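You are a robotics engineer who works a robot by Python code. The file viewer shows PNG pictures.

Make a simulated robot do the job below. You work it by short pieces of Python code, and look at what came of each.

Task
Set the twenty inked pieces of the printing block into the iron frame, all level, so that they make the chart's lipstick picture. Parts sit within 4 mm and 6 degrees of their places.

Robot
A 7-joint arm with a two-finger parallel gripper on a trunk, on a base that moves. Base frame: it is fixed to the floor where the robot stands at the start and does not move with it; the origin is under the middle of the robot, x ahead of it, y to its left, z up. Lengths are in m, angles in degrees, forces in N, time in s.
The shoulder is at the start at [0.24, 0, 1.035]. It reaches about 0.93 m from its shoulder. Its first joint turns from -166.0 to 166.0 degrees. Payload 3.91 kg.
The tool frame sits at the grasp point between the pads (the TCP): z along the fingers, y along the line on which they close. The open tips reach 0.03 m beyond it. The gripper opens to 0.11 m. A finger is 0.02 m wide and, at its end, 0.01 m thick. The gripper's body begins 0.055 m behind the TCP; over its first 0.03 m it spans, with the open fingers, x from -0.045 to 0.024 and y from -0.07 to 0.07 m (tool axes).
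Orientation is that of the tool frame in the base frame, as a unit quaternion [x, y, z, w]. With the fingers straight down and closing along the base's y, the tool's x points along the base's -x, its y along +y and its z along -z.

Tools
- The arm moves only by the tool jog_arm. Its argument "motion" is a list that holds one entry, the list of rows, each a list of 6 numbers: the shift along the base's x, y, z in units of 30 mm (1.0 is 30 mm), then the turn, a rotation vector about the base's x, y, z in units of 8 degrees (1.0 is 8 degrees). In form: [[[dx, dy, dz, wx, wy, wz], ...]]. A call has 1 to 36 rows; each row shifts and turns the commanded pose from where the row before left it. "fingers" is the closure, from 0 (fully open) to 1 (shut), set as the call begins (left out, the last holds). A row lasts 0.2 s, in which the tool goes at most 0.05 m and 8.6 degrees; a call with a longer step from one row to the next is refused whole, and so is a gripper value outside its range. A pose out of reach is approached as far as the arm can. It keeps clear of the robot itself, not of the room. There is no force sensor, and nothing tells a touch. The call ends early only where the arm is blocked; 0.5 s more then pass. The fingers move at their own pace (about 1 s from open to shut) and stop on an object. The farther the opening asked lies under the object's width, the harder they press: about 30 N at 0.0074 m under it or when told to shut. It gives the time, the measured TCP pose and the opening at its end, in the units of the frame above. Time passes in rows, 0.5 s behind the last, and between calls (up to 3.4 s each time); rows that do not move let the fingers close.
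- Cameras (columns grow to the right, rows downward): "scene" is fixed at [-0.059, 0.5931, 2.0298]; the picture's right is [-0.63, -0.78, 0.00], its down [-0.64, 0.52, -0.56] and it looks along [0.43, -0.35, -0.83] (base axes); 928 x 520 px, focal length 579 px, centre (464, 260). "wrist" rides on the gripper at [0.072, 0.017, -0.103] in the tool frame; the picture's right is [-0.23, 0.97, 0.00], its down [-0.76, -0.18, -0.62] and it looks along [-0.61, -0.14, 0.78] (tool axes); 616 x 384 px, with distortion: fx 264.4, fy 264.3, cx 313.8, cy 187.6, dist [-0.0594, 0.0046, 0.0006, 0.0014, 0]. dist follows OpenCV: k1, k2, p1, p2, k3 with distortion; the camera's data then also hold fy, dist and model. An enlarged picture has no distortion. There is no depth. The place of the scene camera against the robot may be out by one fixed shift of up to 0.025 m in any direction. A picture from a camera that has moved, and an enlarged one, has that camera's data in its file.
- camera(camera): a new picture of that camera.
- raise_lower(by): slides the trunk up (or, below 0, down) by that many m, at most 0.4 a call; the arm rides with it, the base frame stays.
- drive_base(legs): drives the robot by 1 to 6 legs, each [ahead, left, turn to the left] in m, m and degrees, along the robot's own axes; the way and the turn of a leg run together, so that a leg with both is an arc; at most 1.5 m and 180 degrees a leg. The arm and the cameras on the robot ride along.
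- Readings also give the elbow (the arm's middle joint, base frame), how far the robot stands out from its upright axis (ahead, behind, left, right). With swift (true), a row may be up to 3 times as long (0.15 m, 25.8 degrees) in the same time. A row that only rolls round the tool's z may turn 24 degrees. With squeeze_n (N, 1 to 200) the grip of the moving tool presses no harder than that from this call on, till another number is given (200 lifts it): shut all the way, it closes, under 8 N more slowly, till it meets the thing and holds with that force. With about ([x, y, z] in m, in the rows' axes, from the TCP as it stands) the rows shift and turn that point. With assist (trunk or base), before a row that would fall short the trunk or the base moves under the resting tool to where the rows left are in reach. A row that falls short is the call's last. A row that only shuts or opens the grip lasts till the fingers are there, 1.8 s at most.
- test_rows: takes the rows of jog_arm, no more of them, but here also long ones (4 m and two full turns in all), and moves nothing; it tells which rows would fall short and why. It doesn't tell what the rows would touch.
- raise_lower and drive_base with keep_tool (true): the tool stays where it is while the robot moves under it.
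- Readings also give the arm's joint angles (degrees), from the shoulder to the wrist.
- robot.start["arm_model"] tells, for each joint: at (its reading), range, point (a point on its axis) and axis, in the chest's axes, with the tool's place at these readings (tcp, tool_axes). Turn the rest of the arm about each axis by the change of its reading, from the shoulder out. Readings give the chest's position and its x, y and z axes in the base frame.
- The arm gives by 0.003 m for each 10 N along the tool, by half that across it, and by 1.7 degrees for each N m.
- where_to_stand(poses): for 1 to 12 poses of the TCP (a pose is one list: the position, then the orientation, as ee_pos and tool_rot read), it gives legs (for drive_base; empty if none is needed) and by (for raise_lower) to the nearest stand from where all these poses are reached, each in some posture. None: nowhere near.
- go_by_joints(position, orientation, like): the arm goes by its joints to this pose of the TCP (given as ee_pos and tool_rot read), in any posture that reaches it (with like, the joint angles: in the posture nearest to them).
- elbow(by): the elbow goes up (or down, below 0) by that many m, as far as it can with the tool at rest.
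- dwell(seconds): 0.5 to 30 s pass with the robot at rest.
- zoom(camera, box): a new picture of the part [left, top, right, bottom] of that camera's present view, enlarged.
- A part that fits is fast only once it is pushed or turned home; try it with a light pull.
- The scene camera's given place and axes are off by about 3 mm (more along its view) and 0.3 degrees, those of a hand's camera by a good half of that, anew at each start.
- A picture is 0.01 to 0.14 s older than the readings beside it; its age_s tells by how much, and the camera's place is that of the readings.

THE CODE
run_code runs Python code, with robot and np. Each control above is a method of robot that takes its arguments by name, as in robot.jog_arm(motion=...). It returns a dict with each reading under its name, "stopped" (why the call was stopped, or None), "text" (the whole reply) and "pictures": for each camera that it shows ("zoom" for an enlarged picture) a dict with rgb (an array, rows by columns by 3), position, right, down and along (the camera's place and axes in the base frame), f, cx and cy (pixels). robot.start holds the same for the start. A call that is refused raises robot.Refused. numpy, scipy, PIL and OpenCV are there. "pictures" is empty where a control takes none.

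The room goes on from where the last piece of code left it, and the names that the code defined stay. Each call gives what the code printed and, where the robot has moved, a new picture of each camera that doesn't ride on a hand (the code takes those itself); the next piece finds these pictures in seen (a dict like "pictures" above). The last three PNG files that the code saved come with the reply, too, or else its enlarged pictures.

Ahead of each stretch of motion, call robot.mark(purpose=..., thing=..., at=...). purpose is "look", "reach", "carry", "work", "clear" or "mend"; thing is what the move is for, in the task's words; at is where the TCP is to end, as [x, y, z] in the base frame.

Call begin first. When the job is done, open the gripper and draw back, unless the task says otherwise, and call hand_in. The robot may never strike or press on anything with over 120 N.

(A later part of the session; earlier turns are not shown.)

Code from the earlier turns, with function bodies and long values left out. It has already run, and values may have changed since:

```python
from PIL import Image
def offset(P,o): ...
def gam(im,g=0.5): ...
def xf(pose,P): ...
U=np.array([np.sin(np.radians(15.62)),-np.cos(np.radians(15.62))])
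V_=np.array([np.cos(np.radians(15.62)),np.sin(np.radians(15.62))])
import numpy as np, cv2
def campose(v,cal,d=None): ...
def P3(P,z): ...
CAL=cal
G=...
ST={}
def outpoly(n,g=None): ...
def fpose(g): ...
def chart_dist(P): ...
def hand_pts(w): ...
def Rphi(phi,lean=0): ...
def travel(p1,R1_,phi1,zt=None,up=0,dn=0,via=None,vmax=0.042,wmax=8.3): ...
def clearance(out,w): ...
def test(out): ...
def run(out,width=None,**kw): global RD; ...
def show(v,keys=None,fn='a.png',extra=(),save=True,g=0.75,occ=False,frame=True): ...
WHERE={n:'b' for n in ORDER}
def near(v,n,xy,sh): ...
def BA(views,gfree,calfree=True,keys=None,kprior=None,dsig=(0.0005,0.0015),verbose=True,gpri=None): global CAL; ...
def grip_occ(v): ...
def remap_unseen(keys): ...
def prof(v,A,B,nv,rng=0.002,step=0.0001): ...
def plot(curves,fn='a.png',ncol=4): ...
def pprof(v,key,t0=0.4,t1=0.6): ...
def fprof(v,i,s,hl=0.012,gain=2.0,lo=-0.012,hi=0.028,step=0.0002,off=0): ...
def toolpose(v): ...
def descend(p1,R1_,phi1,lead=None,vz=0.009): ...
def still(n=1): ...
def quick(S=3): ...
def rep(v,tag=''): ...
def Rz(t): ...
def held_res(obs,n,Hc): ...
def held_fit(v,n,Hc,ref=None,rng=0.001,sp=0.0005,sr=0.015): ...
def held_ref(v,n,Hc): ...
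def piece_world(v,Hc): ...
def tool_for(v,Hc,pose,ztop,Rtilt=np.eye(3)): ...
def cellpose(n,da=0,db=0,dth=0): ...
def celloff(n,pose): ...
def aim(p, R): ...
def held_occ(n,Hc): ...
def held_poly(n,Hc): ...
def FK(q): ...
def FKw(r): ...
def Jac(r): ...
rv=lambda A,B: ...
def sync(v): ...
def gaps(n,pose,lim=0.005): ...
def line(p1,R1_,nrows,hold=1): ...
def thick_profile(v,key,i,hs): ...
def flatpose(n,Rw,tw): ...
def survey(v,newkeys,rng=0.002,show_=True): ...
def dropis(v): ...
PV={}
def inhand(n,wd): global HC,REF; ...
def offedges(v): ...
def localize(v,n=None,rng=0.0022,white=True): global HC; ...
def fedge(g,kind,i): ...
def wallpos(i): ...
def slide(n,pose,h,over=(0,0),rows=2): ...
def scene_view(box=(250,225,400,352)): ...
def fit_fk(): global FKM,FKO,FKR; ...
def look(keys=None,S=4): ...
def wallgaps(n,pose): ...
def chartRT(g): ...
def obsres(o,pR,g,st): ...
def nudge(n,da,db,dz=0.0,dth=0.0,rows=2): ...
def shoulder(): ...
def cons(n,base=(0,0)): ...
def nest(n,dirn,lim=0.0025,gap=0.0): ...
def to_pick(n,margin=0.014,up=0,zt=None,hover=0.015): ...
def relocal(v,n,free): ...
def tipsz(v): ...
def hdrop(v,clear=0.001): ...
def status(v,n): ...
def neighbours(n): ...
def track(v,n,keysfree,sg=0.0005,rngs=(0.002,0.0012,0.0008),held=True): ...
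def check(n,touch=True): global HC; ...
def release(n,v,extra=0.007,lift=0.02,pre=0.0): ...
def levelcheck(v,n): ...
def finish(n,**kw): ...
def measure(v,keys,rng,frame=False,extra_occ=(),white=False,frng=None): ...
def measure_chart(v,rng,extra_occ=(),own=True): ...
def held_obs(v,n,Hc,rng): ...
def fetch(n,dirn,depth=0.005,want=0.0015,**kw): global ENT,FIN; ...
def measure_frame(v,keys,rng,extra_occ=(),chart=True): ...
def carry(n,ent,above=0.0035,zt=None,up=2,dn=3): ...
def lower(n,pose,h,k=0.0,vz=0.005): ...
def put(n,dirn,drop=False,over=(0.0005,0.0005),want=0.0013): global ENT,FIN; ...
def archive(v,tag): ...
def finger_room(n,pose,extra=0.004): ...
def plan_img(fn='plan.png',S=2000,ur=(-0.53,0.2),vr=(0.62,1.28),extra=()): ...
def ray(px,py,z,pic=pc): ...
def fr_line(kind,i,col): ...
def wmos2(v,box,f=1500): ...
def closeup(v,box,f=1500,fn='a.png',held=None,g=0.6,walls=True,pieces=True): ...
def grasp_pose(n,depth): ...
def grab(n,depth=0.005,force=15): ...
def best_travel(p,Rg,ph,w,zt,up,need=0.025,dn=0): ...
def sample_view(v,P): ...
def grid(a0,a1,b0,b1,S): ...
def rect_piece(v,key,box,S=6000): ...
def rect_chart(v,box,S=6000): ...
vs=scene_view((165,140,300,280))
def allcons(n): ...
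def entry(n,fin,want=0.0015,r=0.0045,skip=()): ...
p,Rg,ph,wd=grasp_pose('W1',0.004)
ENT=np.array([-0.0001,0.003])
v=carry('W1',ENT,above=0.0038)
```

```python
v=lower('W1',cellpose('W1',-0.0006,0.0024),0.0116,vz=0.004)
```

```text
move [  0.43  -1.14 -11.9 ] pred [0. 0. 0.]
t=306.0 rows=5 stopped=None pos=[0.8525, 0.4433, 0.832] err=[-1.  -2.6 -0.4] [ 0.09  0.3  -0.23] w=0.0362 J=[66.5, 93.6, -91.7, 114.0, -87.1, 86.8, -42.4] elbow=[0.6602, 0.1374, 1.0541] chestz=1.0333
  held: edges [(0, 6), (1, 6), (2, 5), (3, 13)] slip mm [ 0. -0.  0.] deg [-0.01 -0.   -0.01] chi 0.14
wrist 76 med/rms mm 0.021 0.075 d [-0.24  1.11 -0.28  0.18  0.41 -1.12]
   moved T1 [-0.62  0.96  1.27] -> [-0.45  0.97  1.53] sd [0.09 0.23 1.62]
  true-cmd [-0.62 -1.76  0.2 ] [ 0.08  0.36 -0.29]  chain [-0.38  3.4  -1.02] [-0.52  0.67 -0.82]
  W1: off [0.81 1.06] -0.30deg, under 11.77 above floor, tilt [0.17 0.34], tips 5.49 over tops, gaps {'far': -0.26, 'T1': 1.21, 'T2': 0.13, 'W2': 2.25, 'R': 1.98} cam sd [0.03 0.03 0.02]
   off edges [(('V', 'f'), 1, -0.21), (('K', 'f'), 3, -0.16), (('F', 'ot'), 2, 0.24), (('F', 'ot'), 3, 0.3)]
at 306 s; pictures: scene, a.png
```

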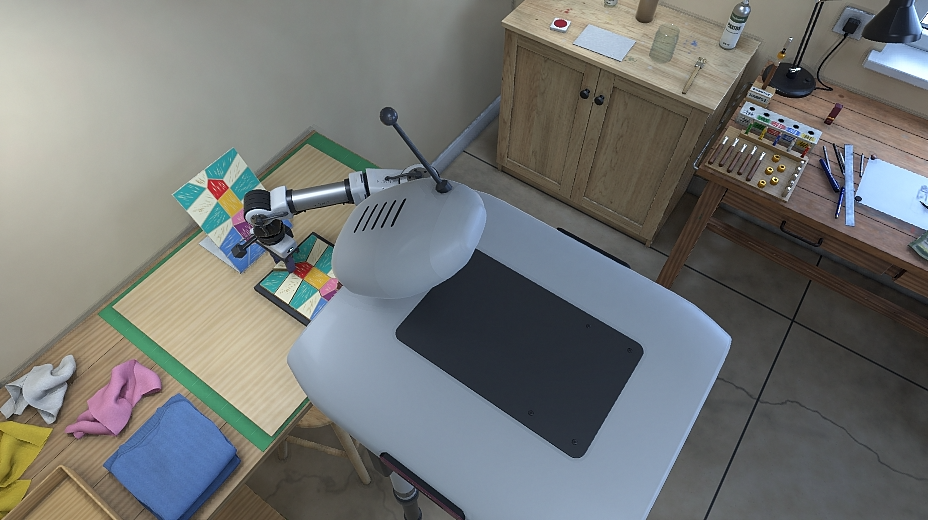

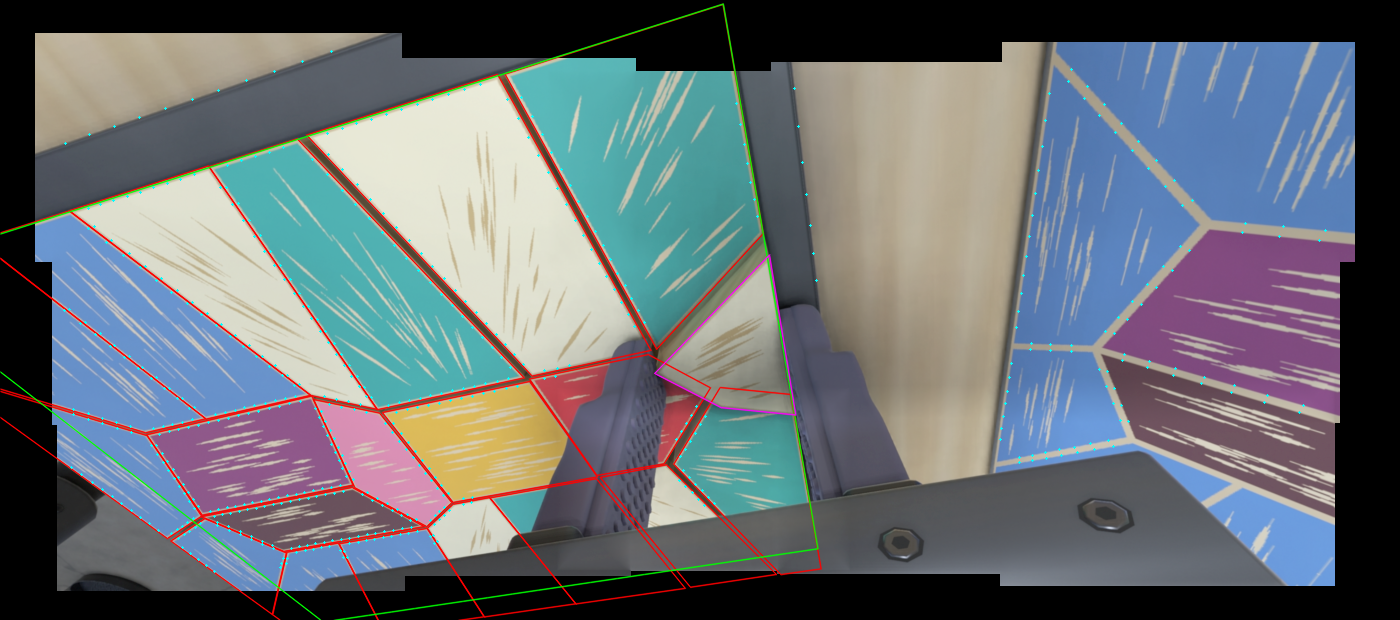

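```python
v=lower('W1',cellpose('W1',0.0003,-0.0003),hdrop(PV['W1'][-1],0.0009),vz=0.003)
closeup(v,(620,200,900,450),fn='c.png')
```

```text
move [-1.73  0.16 -4.62] pred [0. 0. 0.]
t=306.9 rows=4 stopped=None pos=[0.8502, 0.4441, 0.8294] err=[-0.9 -0.2  1.4] [-0.33 -0.24  0.34] w=0.0362 J=[66.4, 93.5, -92.2, 114.6, -88.0, 86.4, -42.2] elbow=[0.6587, 0.1362, 1.0542] chestz=1.0333
  held: edges [(0, 6), (1, 6), (2, 5), (3, 13)] slip mm [ 0.01  0.   -0.01] deg [-0.03 -0.03 -0.01] chi 0.11
wrist 64 med/rms mm 0.020 0.077 d [ 0.43  0.62  0.14  0.03  0.39 -0.3 ]
   moved T1 [-0.45  0.97  1.53] -> [-0.72  0.83 -0.6 ] sd [0.03 0.04 1.64]
  true-cmd [0.15 1.2  0.57] [-0.25 -0.08  0.18]  chain [-0.23  4.59 -0.45] [-0.77  0.58 -0.64]
  W1: off [-0.61  0.18] 0.17deg, under 7.74 above floor, tilt [-0.29  0.02], tips 1.48 over tops, gaps {'far': 0.72, 'T1': 0.01, 'T2': 1.31, 'W2': 0.89, 'R': 2.19} cam sd [0.04 0.03 0.02]
   off edges [(('V', 'f'), 1, -0.21), (('K', 'f'), 3, -0.16), (('F', 'ot'), 2, 0.26), (('F', 'ot'), 3, 0.31)]
at 307 s; pictures: scene, a.png, c.png
```

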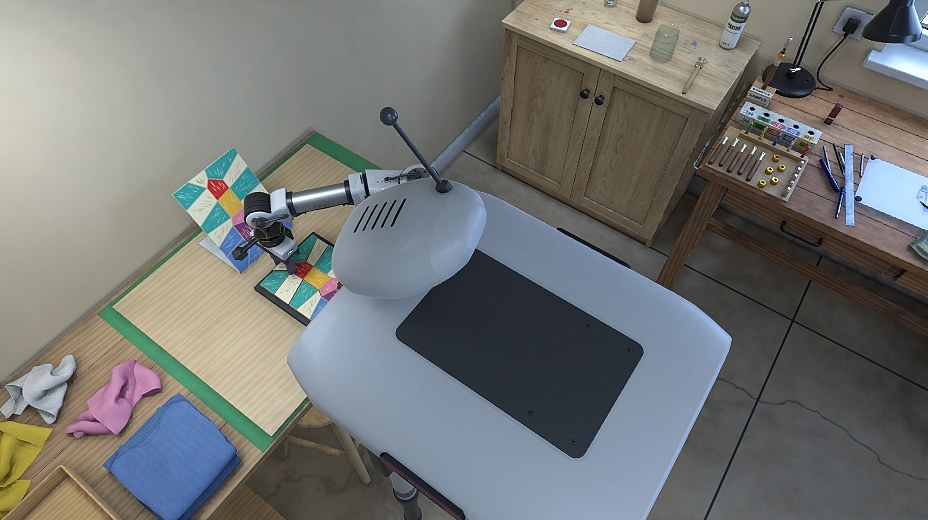

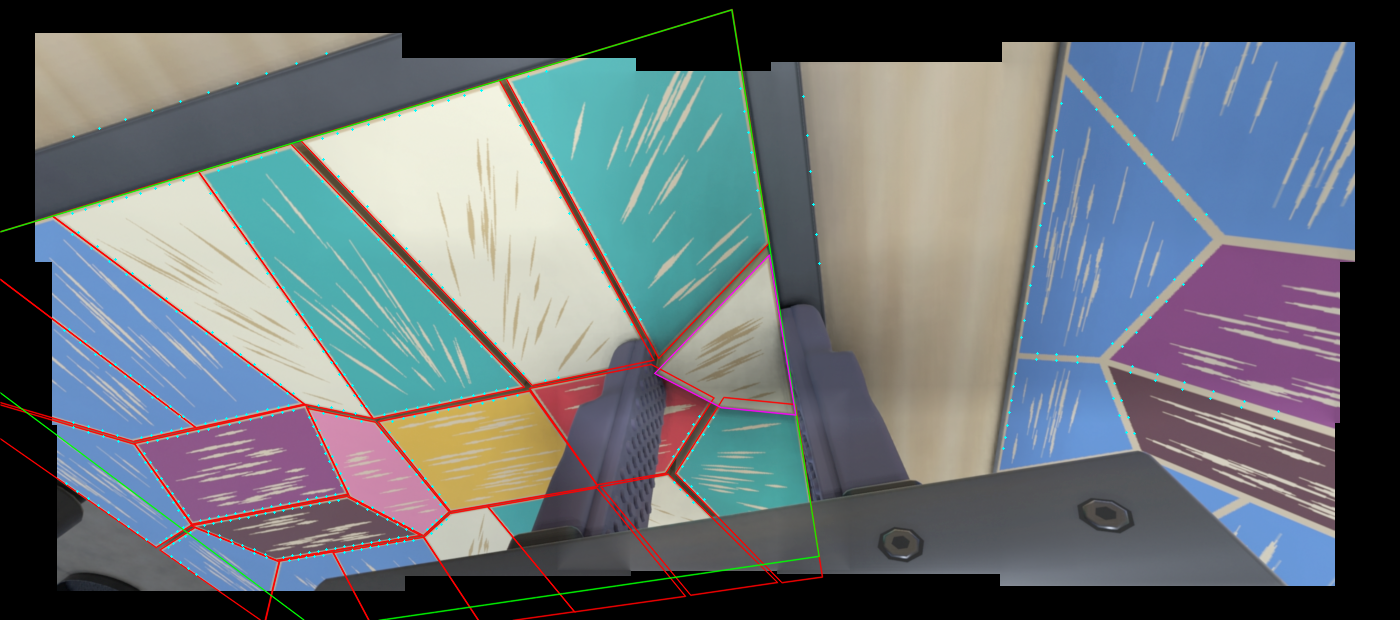

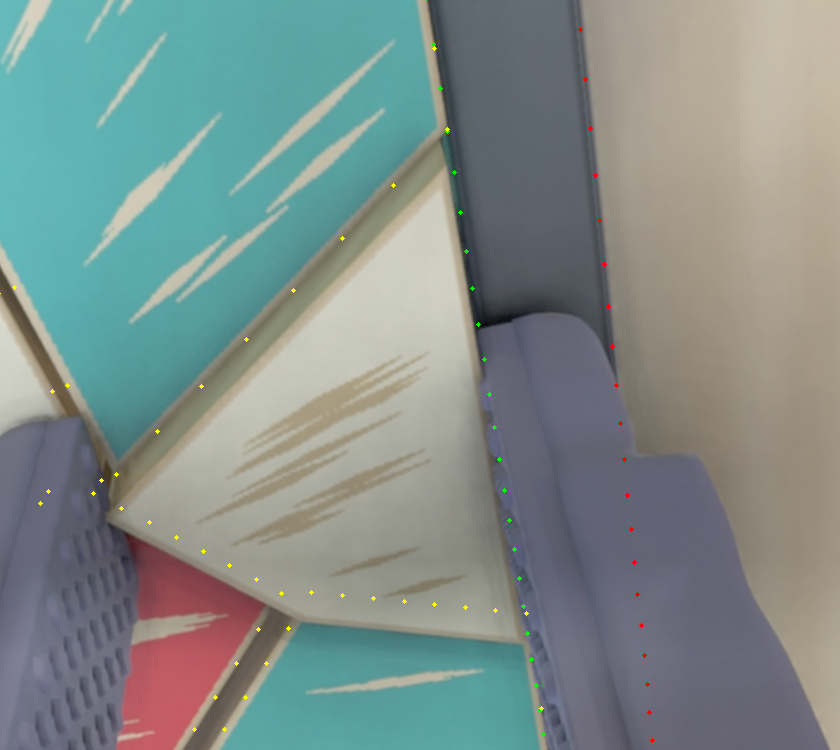

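```python
finish('W1'); v=PV['W1'][-1]; closeup(v,(560,150,900,450),fn='c.png',walls=False,pieces=False)
```

```text
t=308.5 rows=5 stopped=None pos=[0.8506, 0.4437, 0.8477] err=[-0.7 -1.8 -0.8] [ 0.1  -0.29 -0.  ] w=0.0434 J=[66.7, 94.9, -90.1, 114.6, -85.9, 87.5, -42.5] elbow=[0.6564, 0.1362, 1.0638] chestz=1.0333
wrist 84 med/rms mm 0.025 0.073 d [-0.15  0.07 -0.58 -0.32  0.57 -0.4 ]
   moved W1 [-0.61  0.18  3.04] -> [-0.09  0.65  4.03] sd [0.03 0.03 1.76]
   moved R [ -0.03  -1.8  -11.75] -> [-0.12 -1.67 -5.71] sd [0.04 0.03 1.78]
  true-cmd [ 0.55 -0.47 -0.07] [ 0.21 -0.19 -0.01]  chain [ 0.33  4.12 -0.53] [-0.56  0.39 -0.65]
   off edges [(('V', 'f'), 1, -0.21), (('K', 'f'), 3, -0.17), (('F', 'ot'), 2, 0.26), (('F', 'ot'), 3, 0.3)]
   level W1: edges 4 dz -0.24+-0.48 tilt [0.28 0.51] [0.66 0.63]
  SET W1 [-0.09  0.65] 0.23 {'far': 0.22, 'T1': 0.7, 'T2': 1.05, 'W2': 1.47, 'R': 2.02}
at 309 s; pictures: scene, z.png, c.png
```

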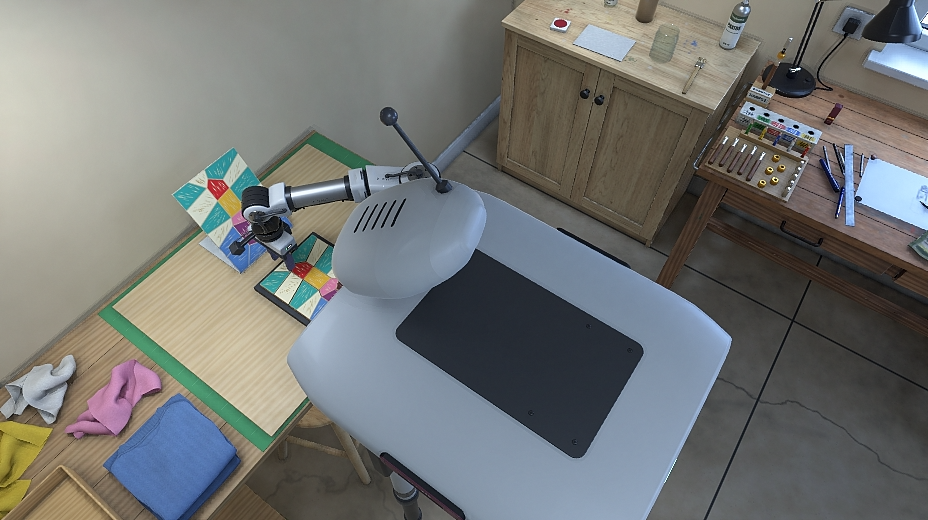

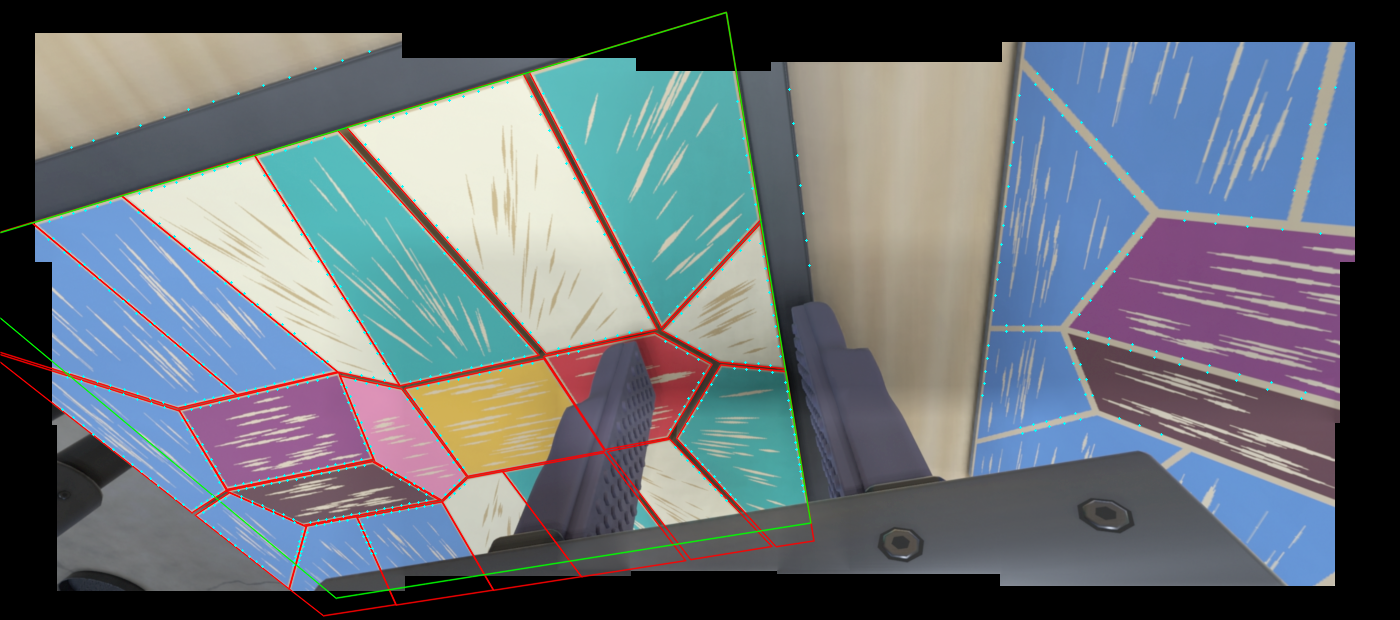

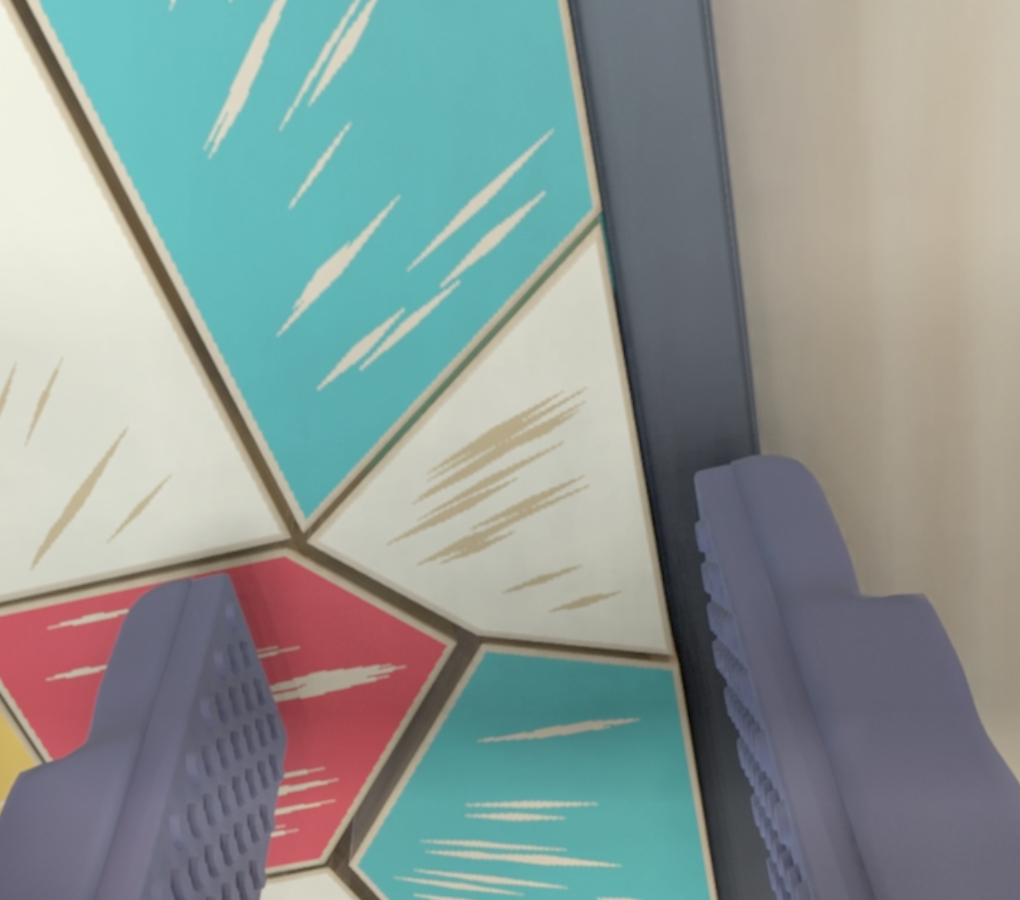

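```python
p=np.r_[-0.175*U+0.83*V_,0.985]; Rg=Rphi(105.6)
out=travel(p,Rg,105.6,zt=None); out=out+[out[-1]]; print(len(out),clearance(out,0.11),test(out))
assert clearance(out,0.11)>0.015 and 'every row' in test(out)
robot.mark(purpose='clear',thing='printing block in the iron frame',at=p.round(4).tolist())
run(out,0.11)
v=look(S=6); fr=[(n,'f') for n in WHERE]
track(v,'W1',fr,sg=0.0005,held=False); VF=v; offedges(v)
for n in WHERE:
    of=celloff(n,ST[(n,'f')]); print(n,WHERE[n],(of[:2]*1000).round(2),'dist %.2f'%(np.linalg.norm(of[:2])*1000),'turn %.2f'%np.degrees(of[2]),end=' '); levelcheck(v,n)
show(v,fn='z.png')
```

```text
9 0.047 every row is in reach
t=310.8 rows=9 stopped=None pos=[0.7512, 0.3893, 0.9868] err=[-1.  -2.7  1.8] [ 0.09 -0.07  0.18] w=0.1097 J=[83.6, 103.3, -68.9, 127.5, -66.5, 97.8, -42.2] elbow=[0.5672, 0.0833, 1.1277] chestz=1.0333
wrist 102 med/rms mm 0.027 0.049 d [ 0.14  0.48  0.43 -1.02  0.18  1.03]
T1 f [-0.75  0.78] dist 1.08 turn -0.17    level T1: edges 2 dz -0.01+-4.79 tilt [ 0.71 -0.26] [4.04 5.44]
B5 f [ 1.08 -0.97] dist 1.45 turn -0.04    level B5: edges 4 dz -0.44+-0.50 tilt [-0.31  0.  ] [0.28 0.39]
T2 f [0.75 0.86] dist 1.14 turn 0.01    level T2: edges 4 dz 0.18+-0.42 tilt [ 0.21 -0.06] [0.35 0.58]
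B4 f [ 0.03 -0.93] dist 0.93 turn -0.06    level B4: edges 4 dz 0.43+-0.53 tilt [ 0.02 -0.2 ] [0.36 0.32]
B6 f [ 0.38 -0.95] dist 1.03 turn 0.06    level B6: edges 5 dz 0.42+-0.47 tilt [-0.07  0.14] [0.22 0.25]
B2 f [ 0.74 -1.51] dist 1.68 turn 0.10    level B2: edges 4 dz 0.12+-0.39 tilt [-0.11  0.06] [0.29 0.2 ]
W5 f [ 0.74 -1.98] dist 2.12 turn 0.15    level W5: edges 5 dz 0.26+-0.42 tilt [0.21 0.09] [0.31 0.23]
T4 f [ 0.82 -2.52] dist 2.65 turn 0.02    level T4: edges 4 dz 0.02+-0.33 tilt [ 0.28 -0.04] [0.31 0.19]
B3 f [-0.8  -0.84] dist 1.16 turn 0.15    level B3: edges 4 dz -0.22+-1.86 tilt [-0.46  0.36] [1.1  0.61]
W3 f [ 0.33 -0.95] dist 1.00 turn 0.65    level W3: edges 4 dz -0.34+-0.51 tilt [ 0.01 -0.1 ] [0.46 0.24]
B1 f [-0.78 -1.32] dist 1.53 turn -0.05    level B1: edges 3 dz -0.54+-2.83 tilt [-0.68  0.87] [3.65 1.49]
V f [-0.65 -1.08] dist 1.26 turn 0.26    level V: edges 4 dz -1.35+-0.46 tilt [-0.46  0.33] [0.4  0.47]
K f [-0.06 -2.  ] dist 2.00 turn 0.06    level K: edges 4 dz -1.80+-0.82 tilt [-0.99  0.91] [0.64 0.55]
W4 f [-0.78 -1.83] dist 1.99 turn -0.01    level W4: edges 3 dz -0.10+-2.57 tilt [ 0.28 -0.97] [3.04 3.37]
P f [ 0.35 -1.89] dist 1.93 turn 0.43    level P: edges 5 dz -0.15+-0.66 tilt [-0.13 -0.59] [0.88 0.71]
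T3 f [-0.7  -2.43] dist 2.53 turn -0.03    level T3: edges 3 dz 0.05+-1.10 tilt [-0.36  0.16] [1.49 2.84]
W2 f [-0.74 -0.31] dist 0.80 turn 0.07    level W2: edges 3 dz 0.19+-2.27 tilt [0.12 0.33] [2.76 4.39]
Y f [ 0.38 -1.6 ] dist 1.64 turn -0.27    level Y: edges 4 dz 0.13+-0.28 tilt [0.14 0.7 ] [0.58 0.36]
R f [-0.15 -1.69] dist 1.70 turn -0.52    level R: edges 5 dz -0.86+-0.41 tilt [0.05 0.34] [0.43 0.41]
W1 f [-0.11  0.57] dist 0.58 turn 0.26    level W1: edges 4 dz -1.17+-1.89 tilt [0.5  0.22] [1.43 0.64]
at 311 s; pictures: scene, z.png
```

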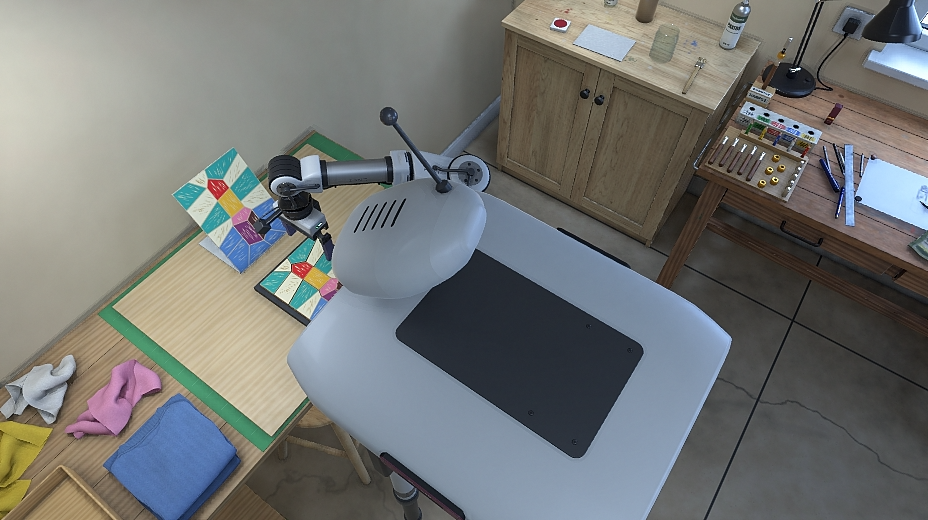

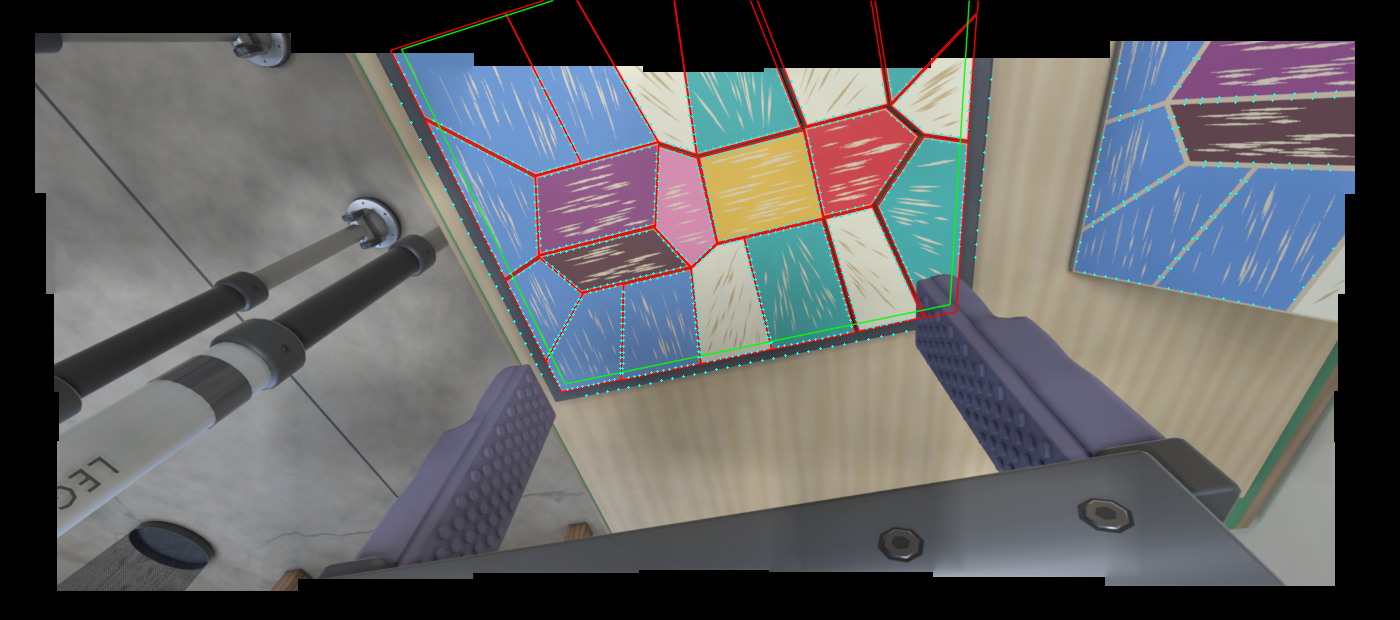

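```python
def rect_frame(v,S=3500,z=None,box=(-0.112,0.112,-0.147,0.147)):
    g=grid(*box,S); P=P3(xf(fpose(G),g.reshape(-1,2)),G['ZF'] if z is None else z).reshape(*g.shape[:2],3); return sample_view(v,P)
A=rect_frame(VF); B=rect_frame(PV['W1'][-1]); m=(A.max(2)<5); m=cv2.dilate(m.astype(np.uint8),np.ones((7,7)))>0; m&=B.max(2)>5; A2=A.copy(); A2[m]=B[m]
C=rect_chart(vs,(-0.112/G['sc'],0.112/G['sc'],-0.147/G['sc'],0.147/G['sc']),S=3500*G['sc']); C=cv2.resize(C,A.shape[1::-1])
Image.fromarray(gam(np.hstack([A2,C]),0.75)).save('a.png')
# heights by parallax: shift of the carved marks between two views, in z
def height(n,va,vb):
    P=offset(xf(ST[(n,'f')],outpoly(n)),-0.003); lo,hi=P.min(0),P.max(0); g=grid(lo[0],hi[0],lo[1],hi[1],5000)
    msk=np.zeros(g.shape[:2],np.uint8); cv2.fillPoly(msk,[np.c_[(P[:,0]-lo[0])*5000,(hi[1]-P[:,1])*5000].round().astype(np.int32)],1); msk=msk>0
    best=[]
    for dz in np.arange(-0.004,0.0041,0.0002):
        ims=[sample_view(v_,P3(g.reshape(-1,2),G['ZF']+dz).reshape(*g.shape[:2],3)).astype(np.float32).mean(2) for v_ in (va,vb)]
        ok=msk&(cv2.erode(((ims[0]>8)&(ims[1]>8)).astype(np.uint8),np.ones((15,15)))>0)
        if ok.sum()<500: return None
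        a,b=[(cv2.GaussianBlur(i,(0,0),1.2)-cv2.GaussianBlur(i,(0,0),6))[ok] for i in ims]; best.append((np.corrcoef(a,b)[0,1],dz))
    return max(best)
for n in ('V','K','P','R','Y','W1','T2','T4','W5','B2','B4','B5'):
    res=[height(n,VF,vb) for vb in (PV['W1'][-1],PV['Y'][-1],PV['R'][-1],PV['P'][-1])]
    res=[r_ for r_ in res if r_ and r_[0]>0.6]; print(n,[(round(r_[0],2),round(r_[1]*1000,1)) for r_ in res])
```

```text
V [(np.float64(1.0), np.float64(0.0)), (np.float64(0.73), np.float64(0.0)), (np.float64(0.69), np.float64(0.0))]
K [(np.float64(0.99), np.float64(0.0)), (np.float64(0.69), np.float64(0.0)), (np.float64(0.99), np.float64(0.0))]
P [(np.float64(0.99), np.float64(0.0)), (np.float64(0.98), np.float64(0.0)), (np.float64(0.96), np.float64(0.0))]
R [(np.float64(0.99), np.float64(-0.2))]
Y [(np.float64(0.86), np.float64(0.0)), (np.float64(0.98), np.float64(0.0)), (np.float64(0.98), np.float64(-0.2))]
W1 [(np.float64(0.97), np.float64(0.0))]
T2 [(np.float64(0.95), np.float64(-0.2)), (np.float64(0.69), np.float64(0.2)), (np.float64(0.91), np.float64(0.0))]
T4 [(np.float64(0.99), np.float64(-0.2)), (np.float64(0.99), np.float64(0.8)), (np.float64(0.99), np.float64(0.2))]
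W5 [(np.float64(0.94), np.float64(1.0)), (np.float64(0.95), np.float64(-0.2))]
B2 [(np.float64(0.96), np.float64(0.2))]
B4 [(np.float64(0.99), np.float64(0.0)), (np.float64(1.0), np.float64(0.0))]
B5 [(np.float64(0.98), np.float64(0.0)), (np.float64(0.99), np.float64(-0.2))]
at 311 s; pictures: a.png
```

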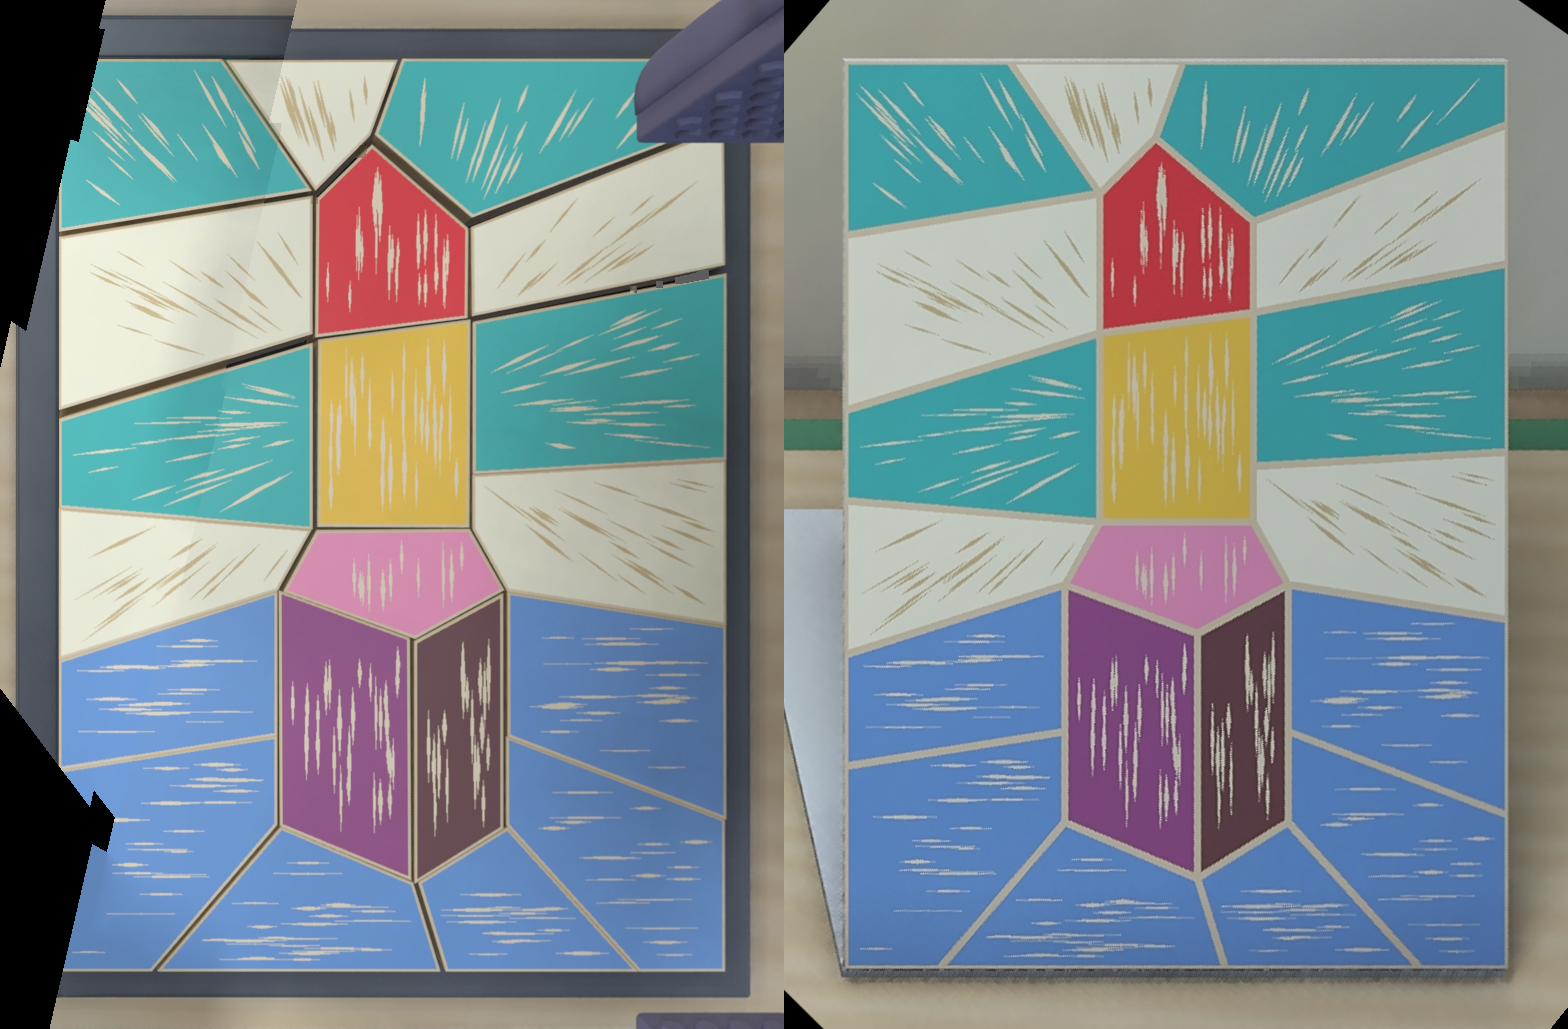

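Request:
hand_in()

```text
Handed in.
```

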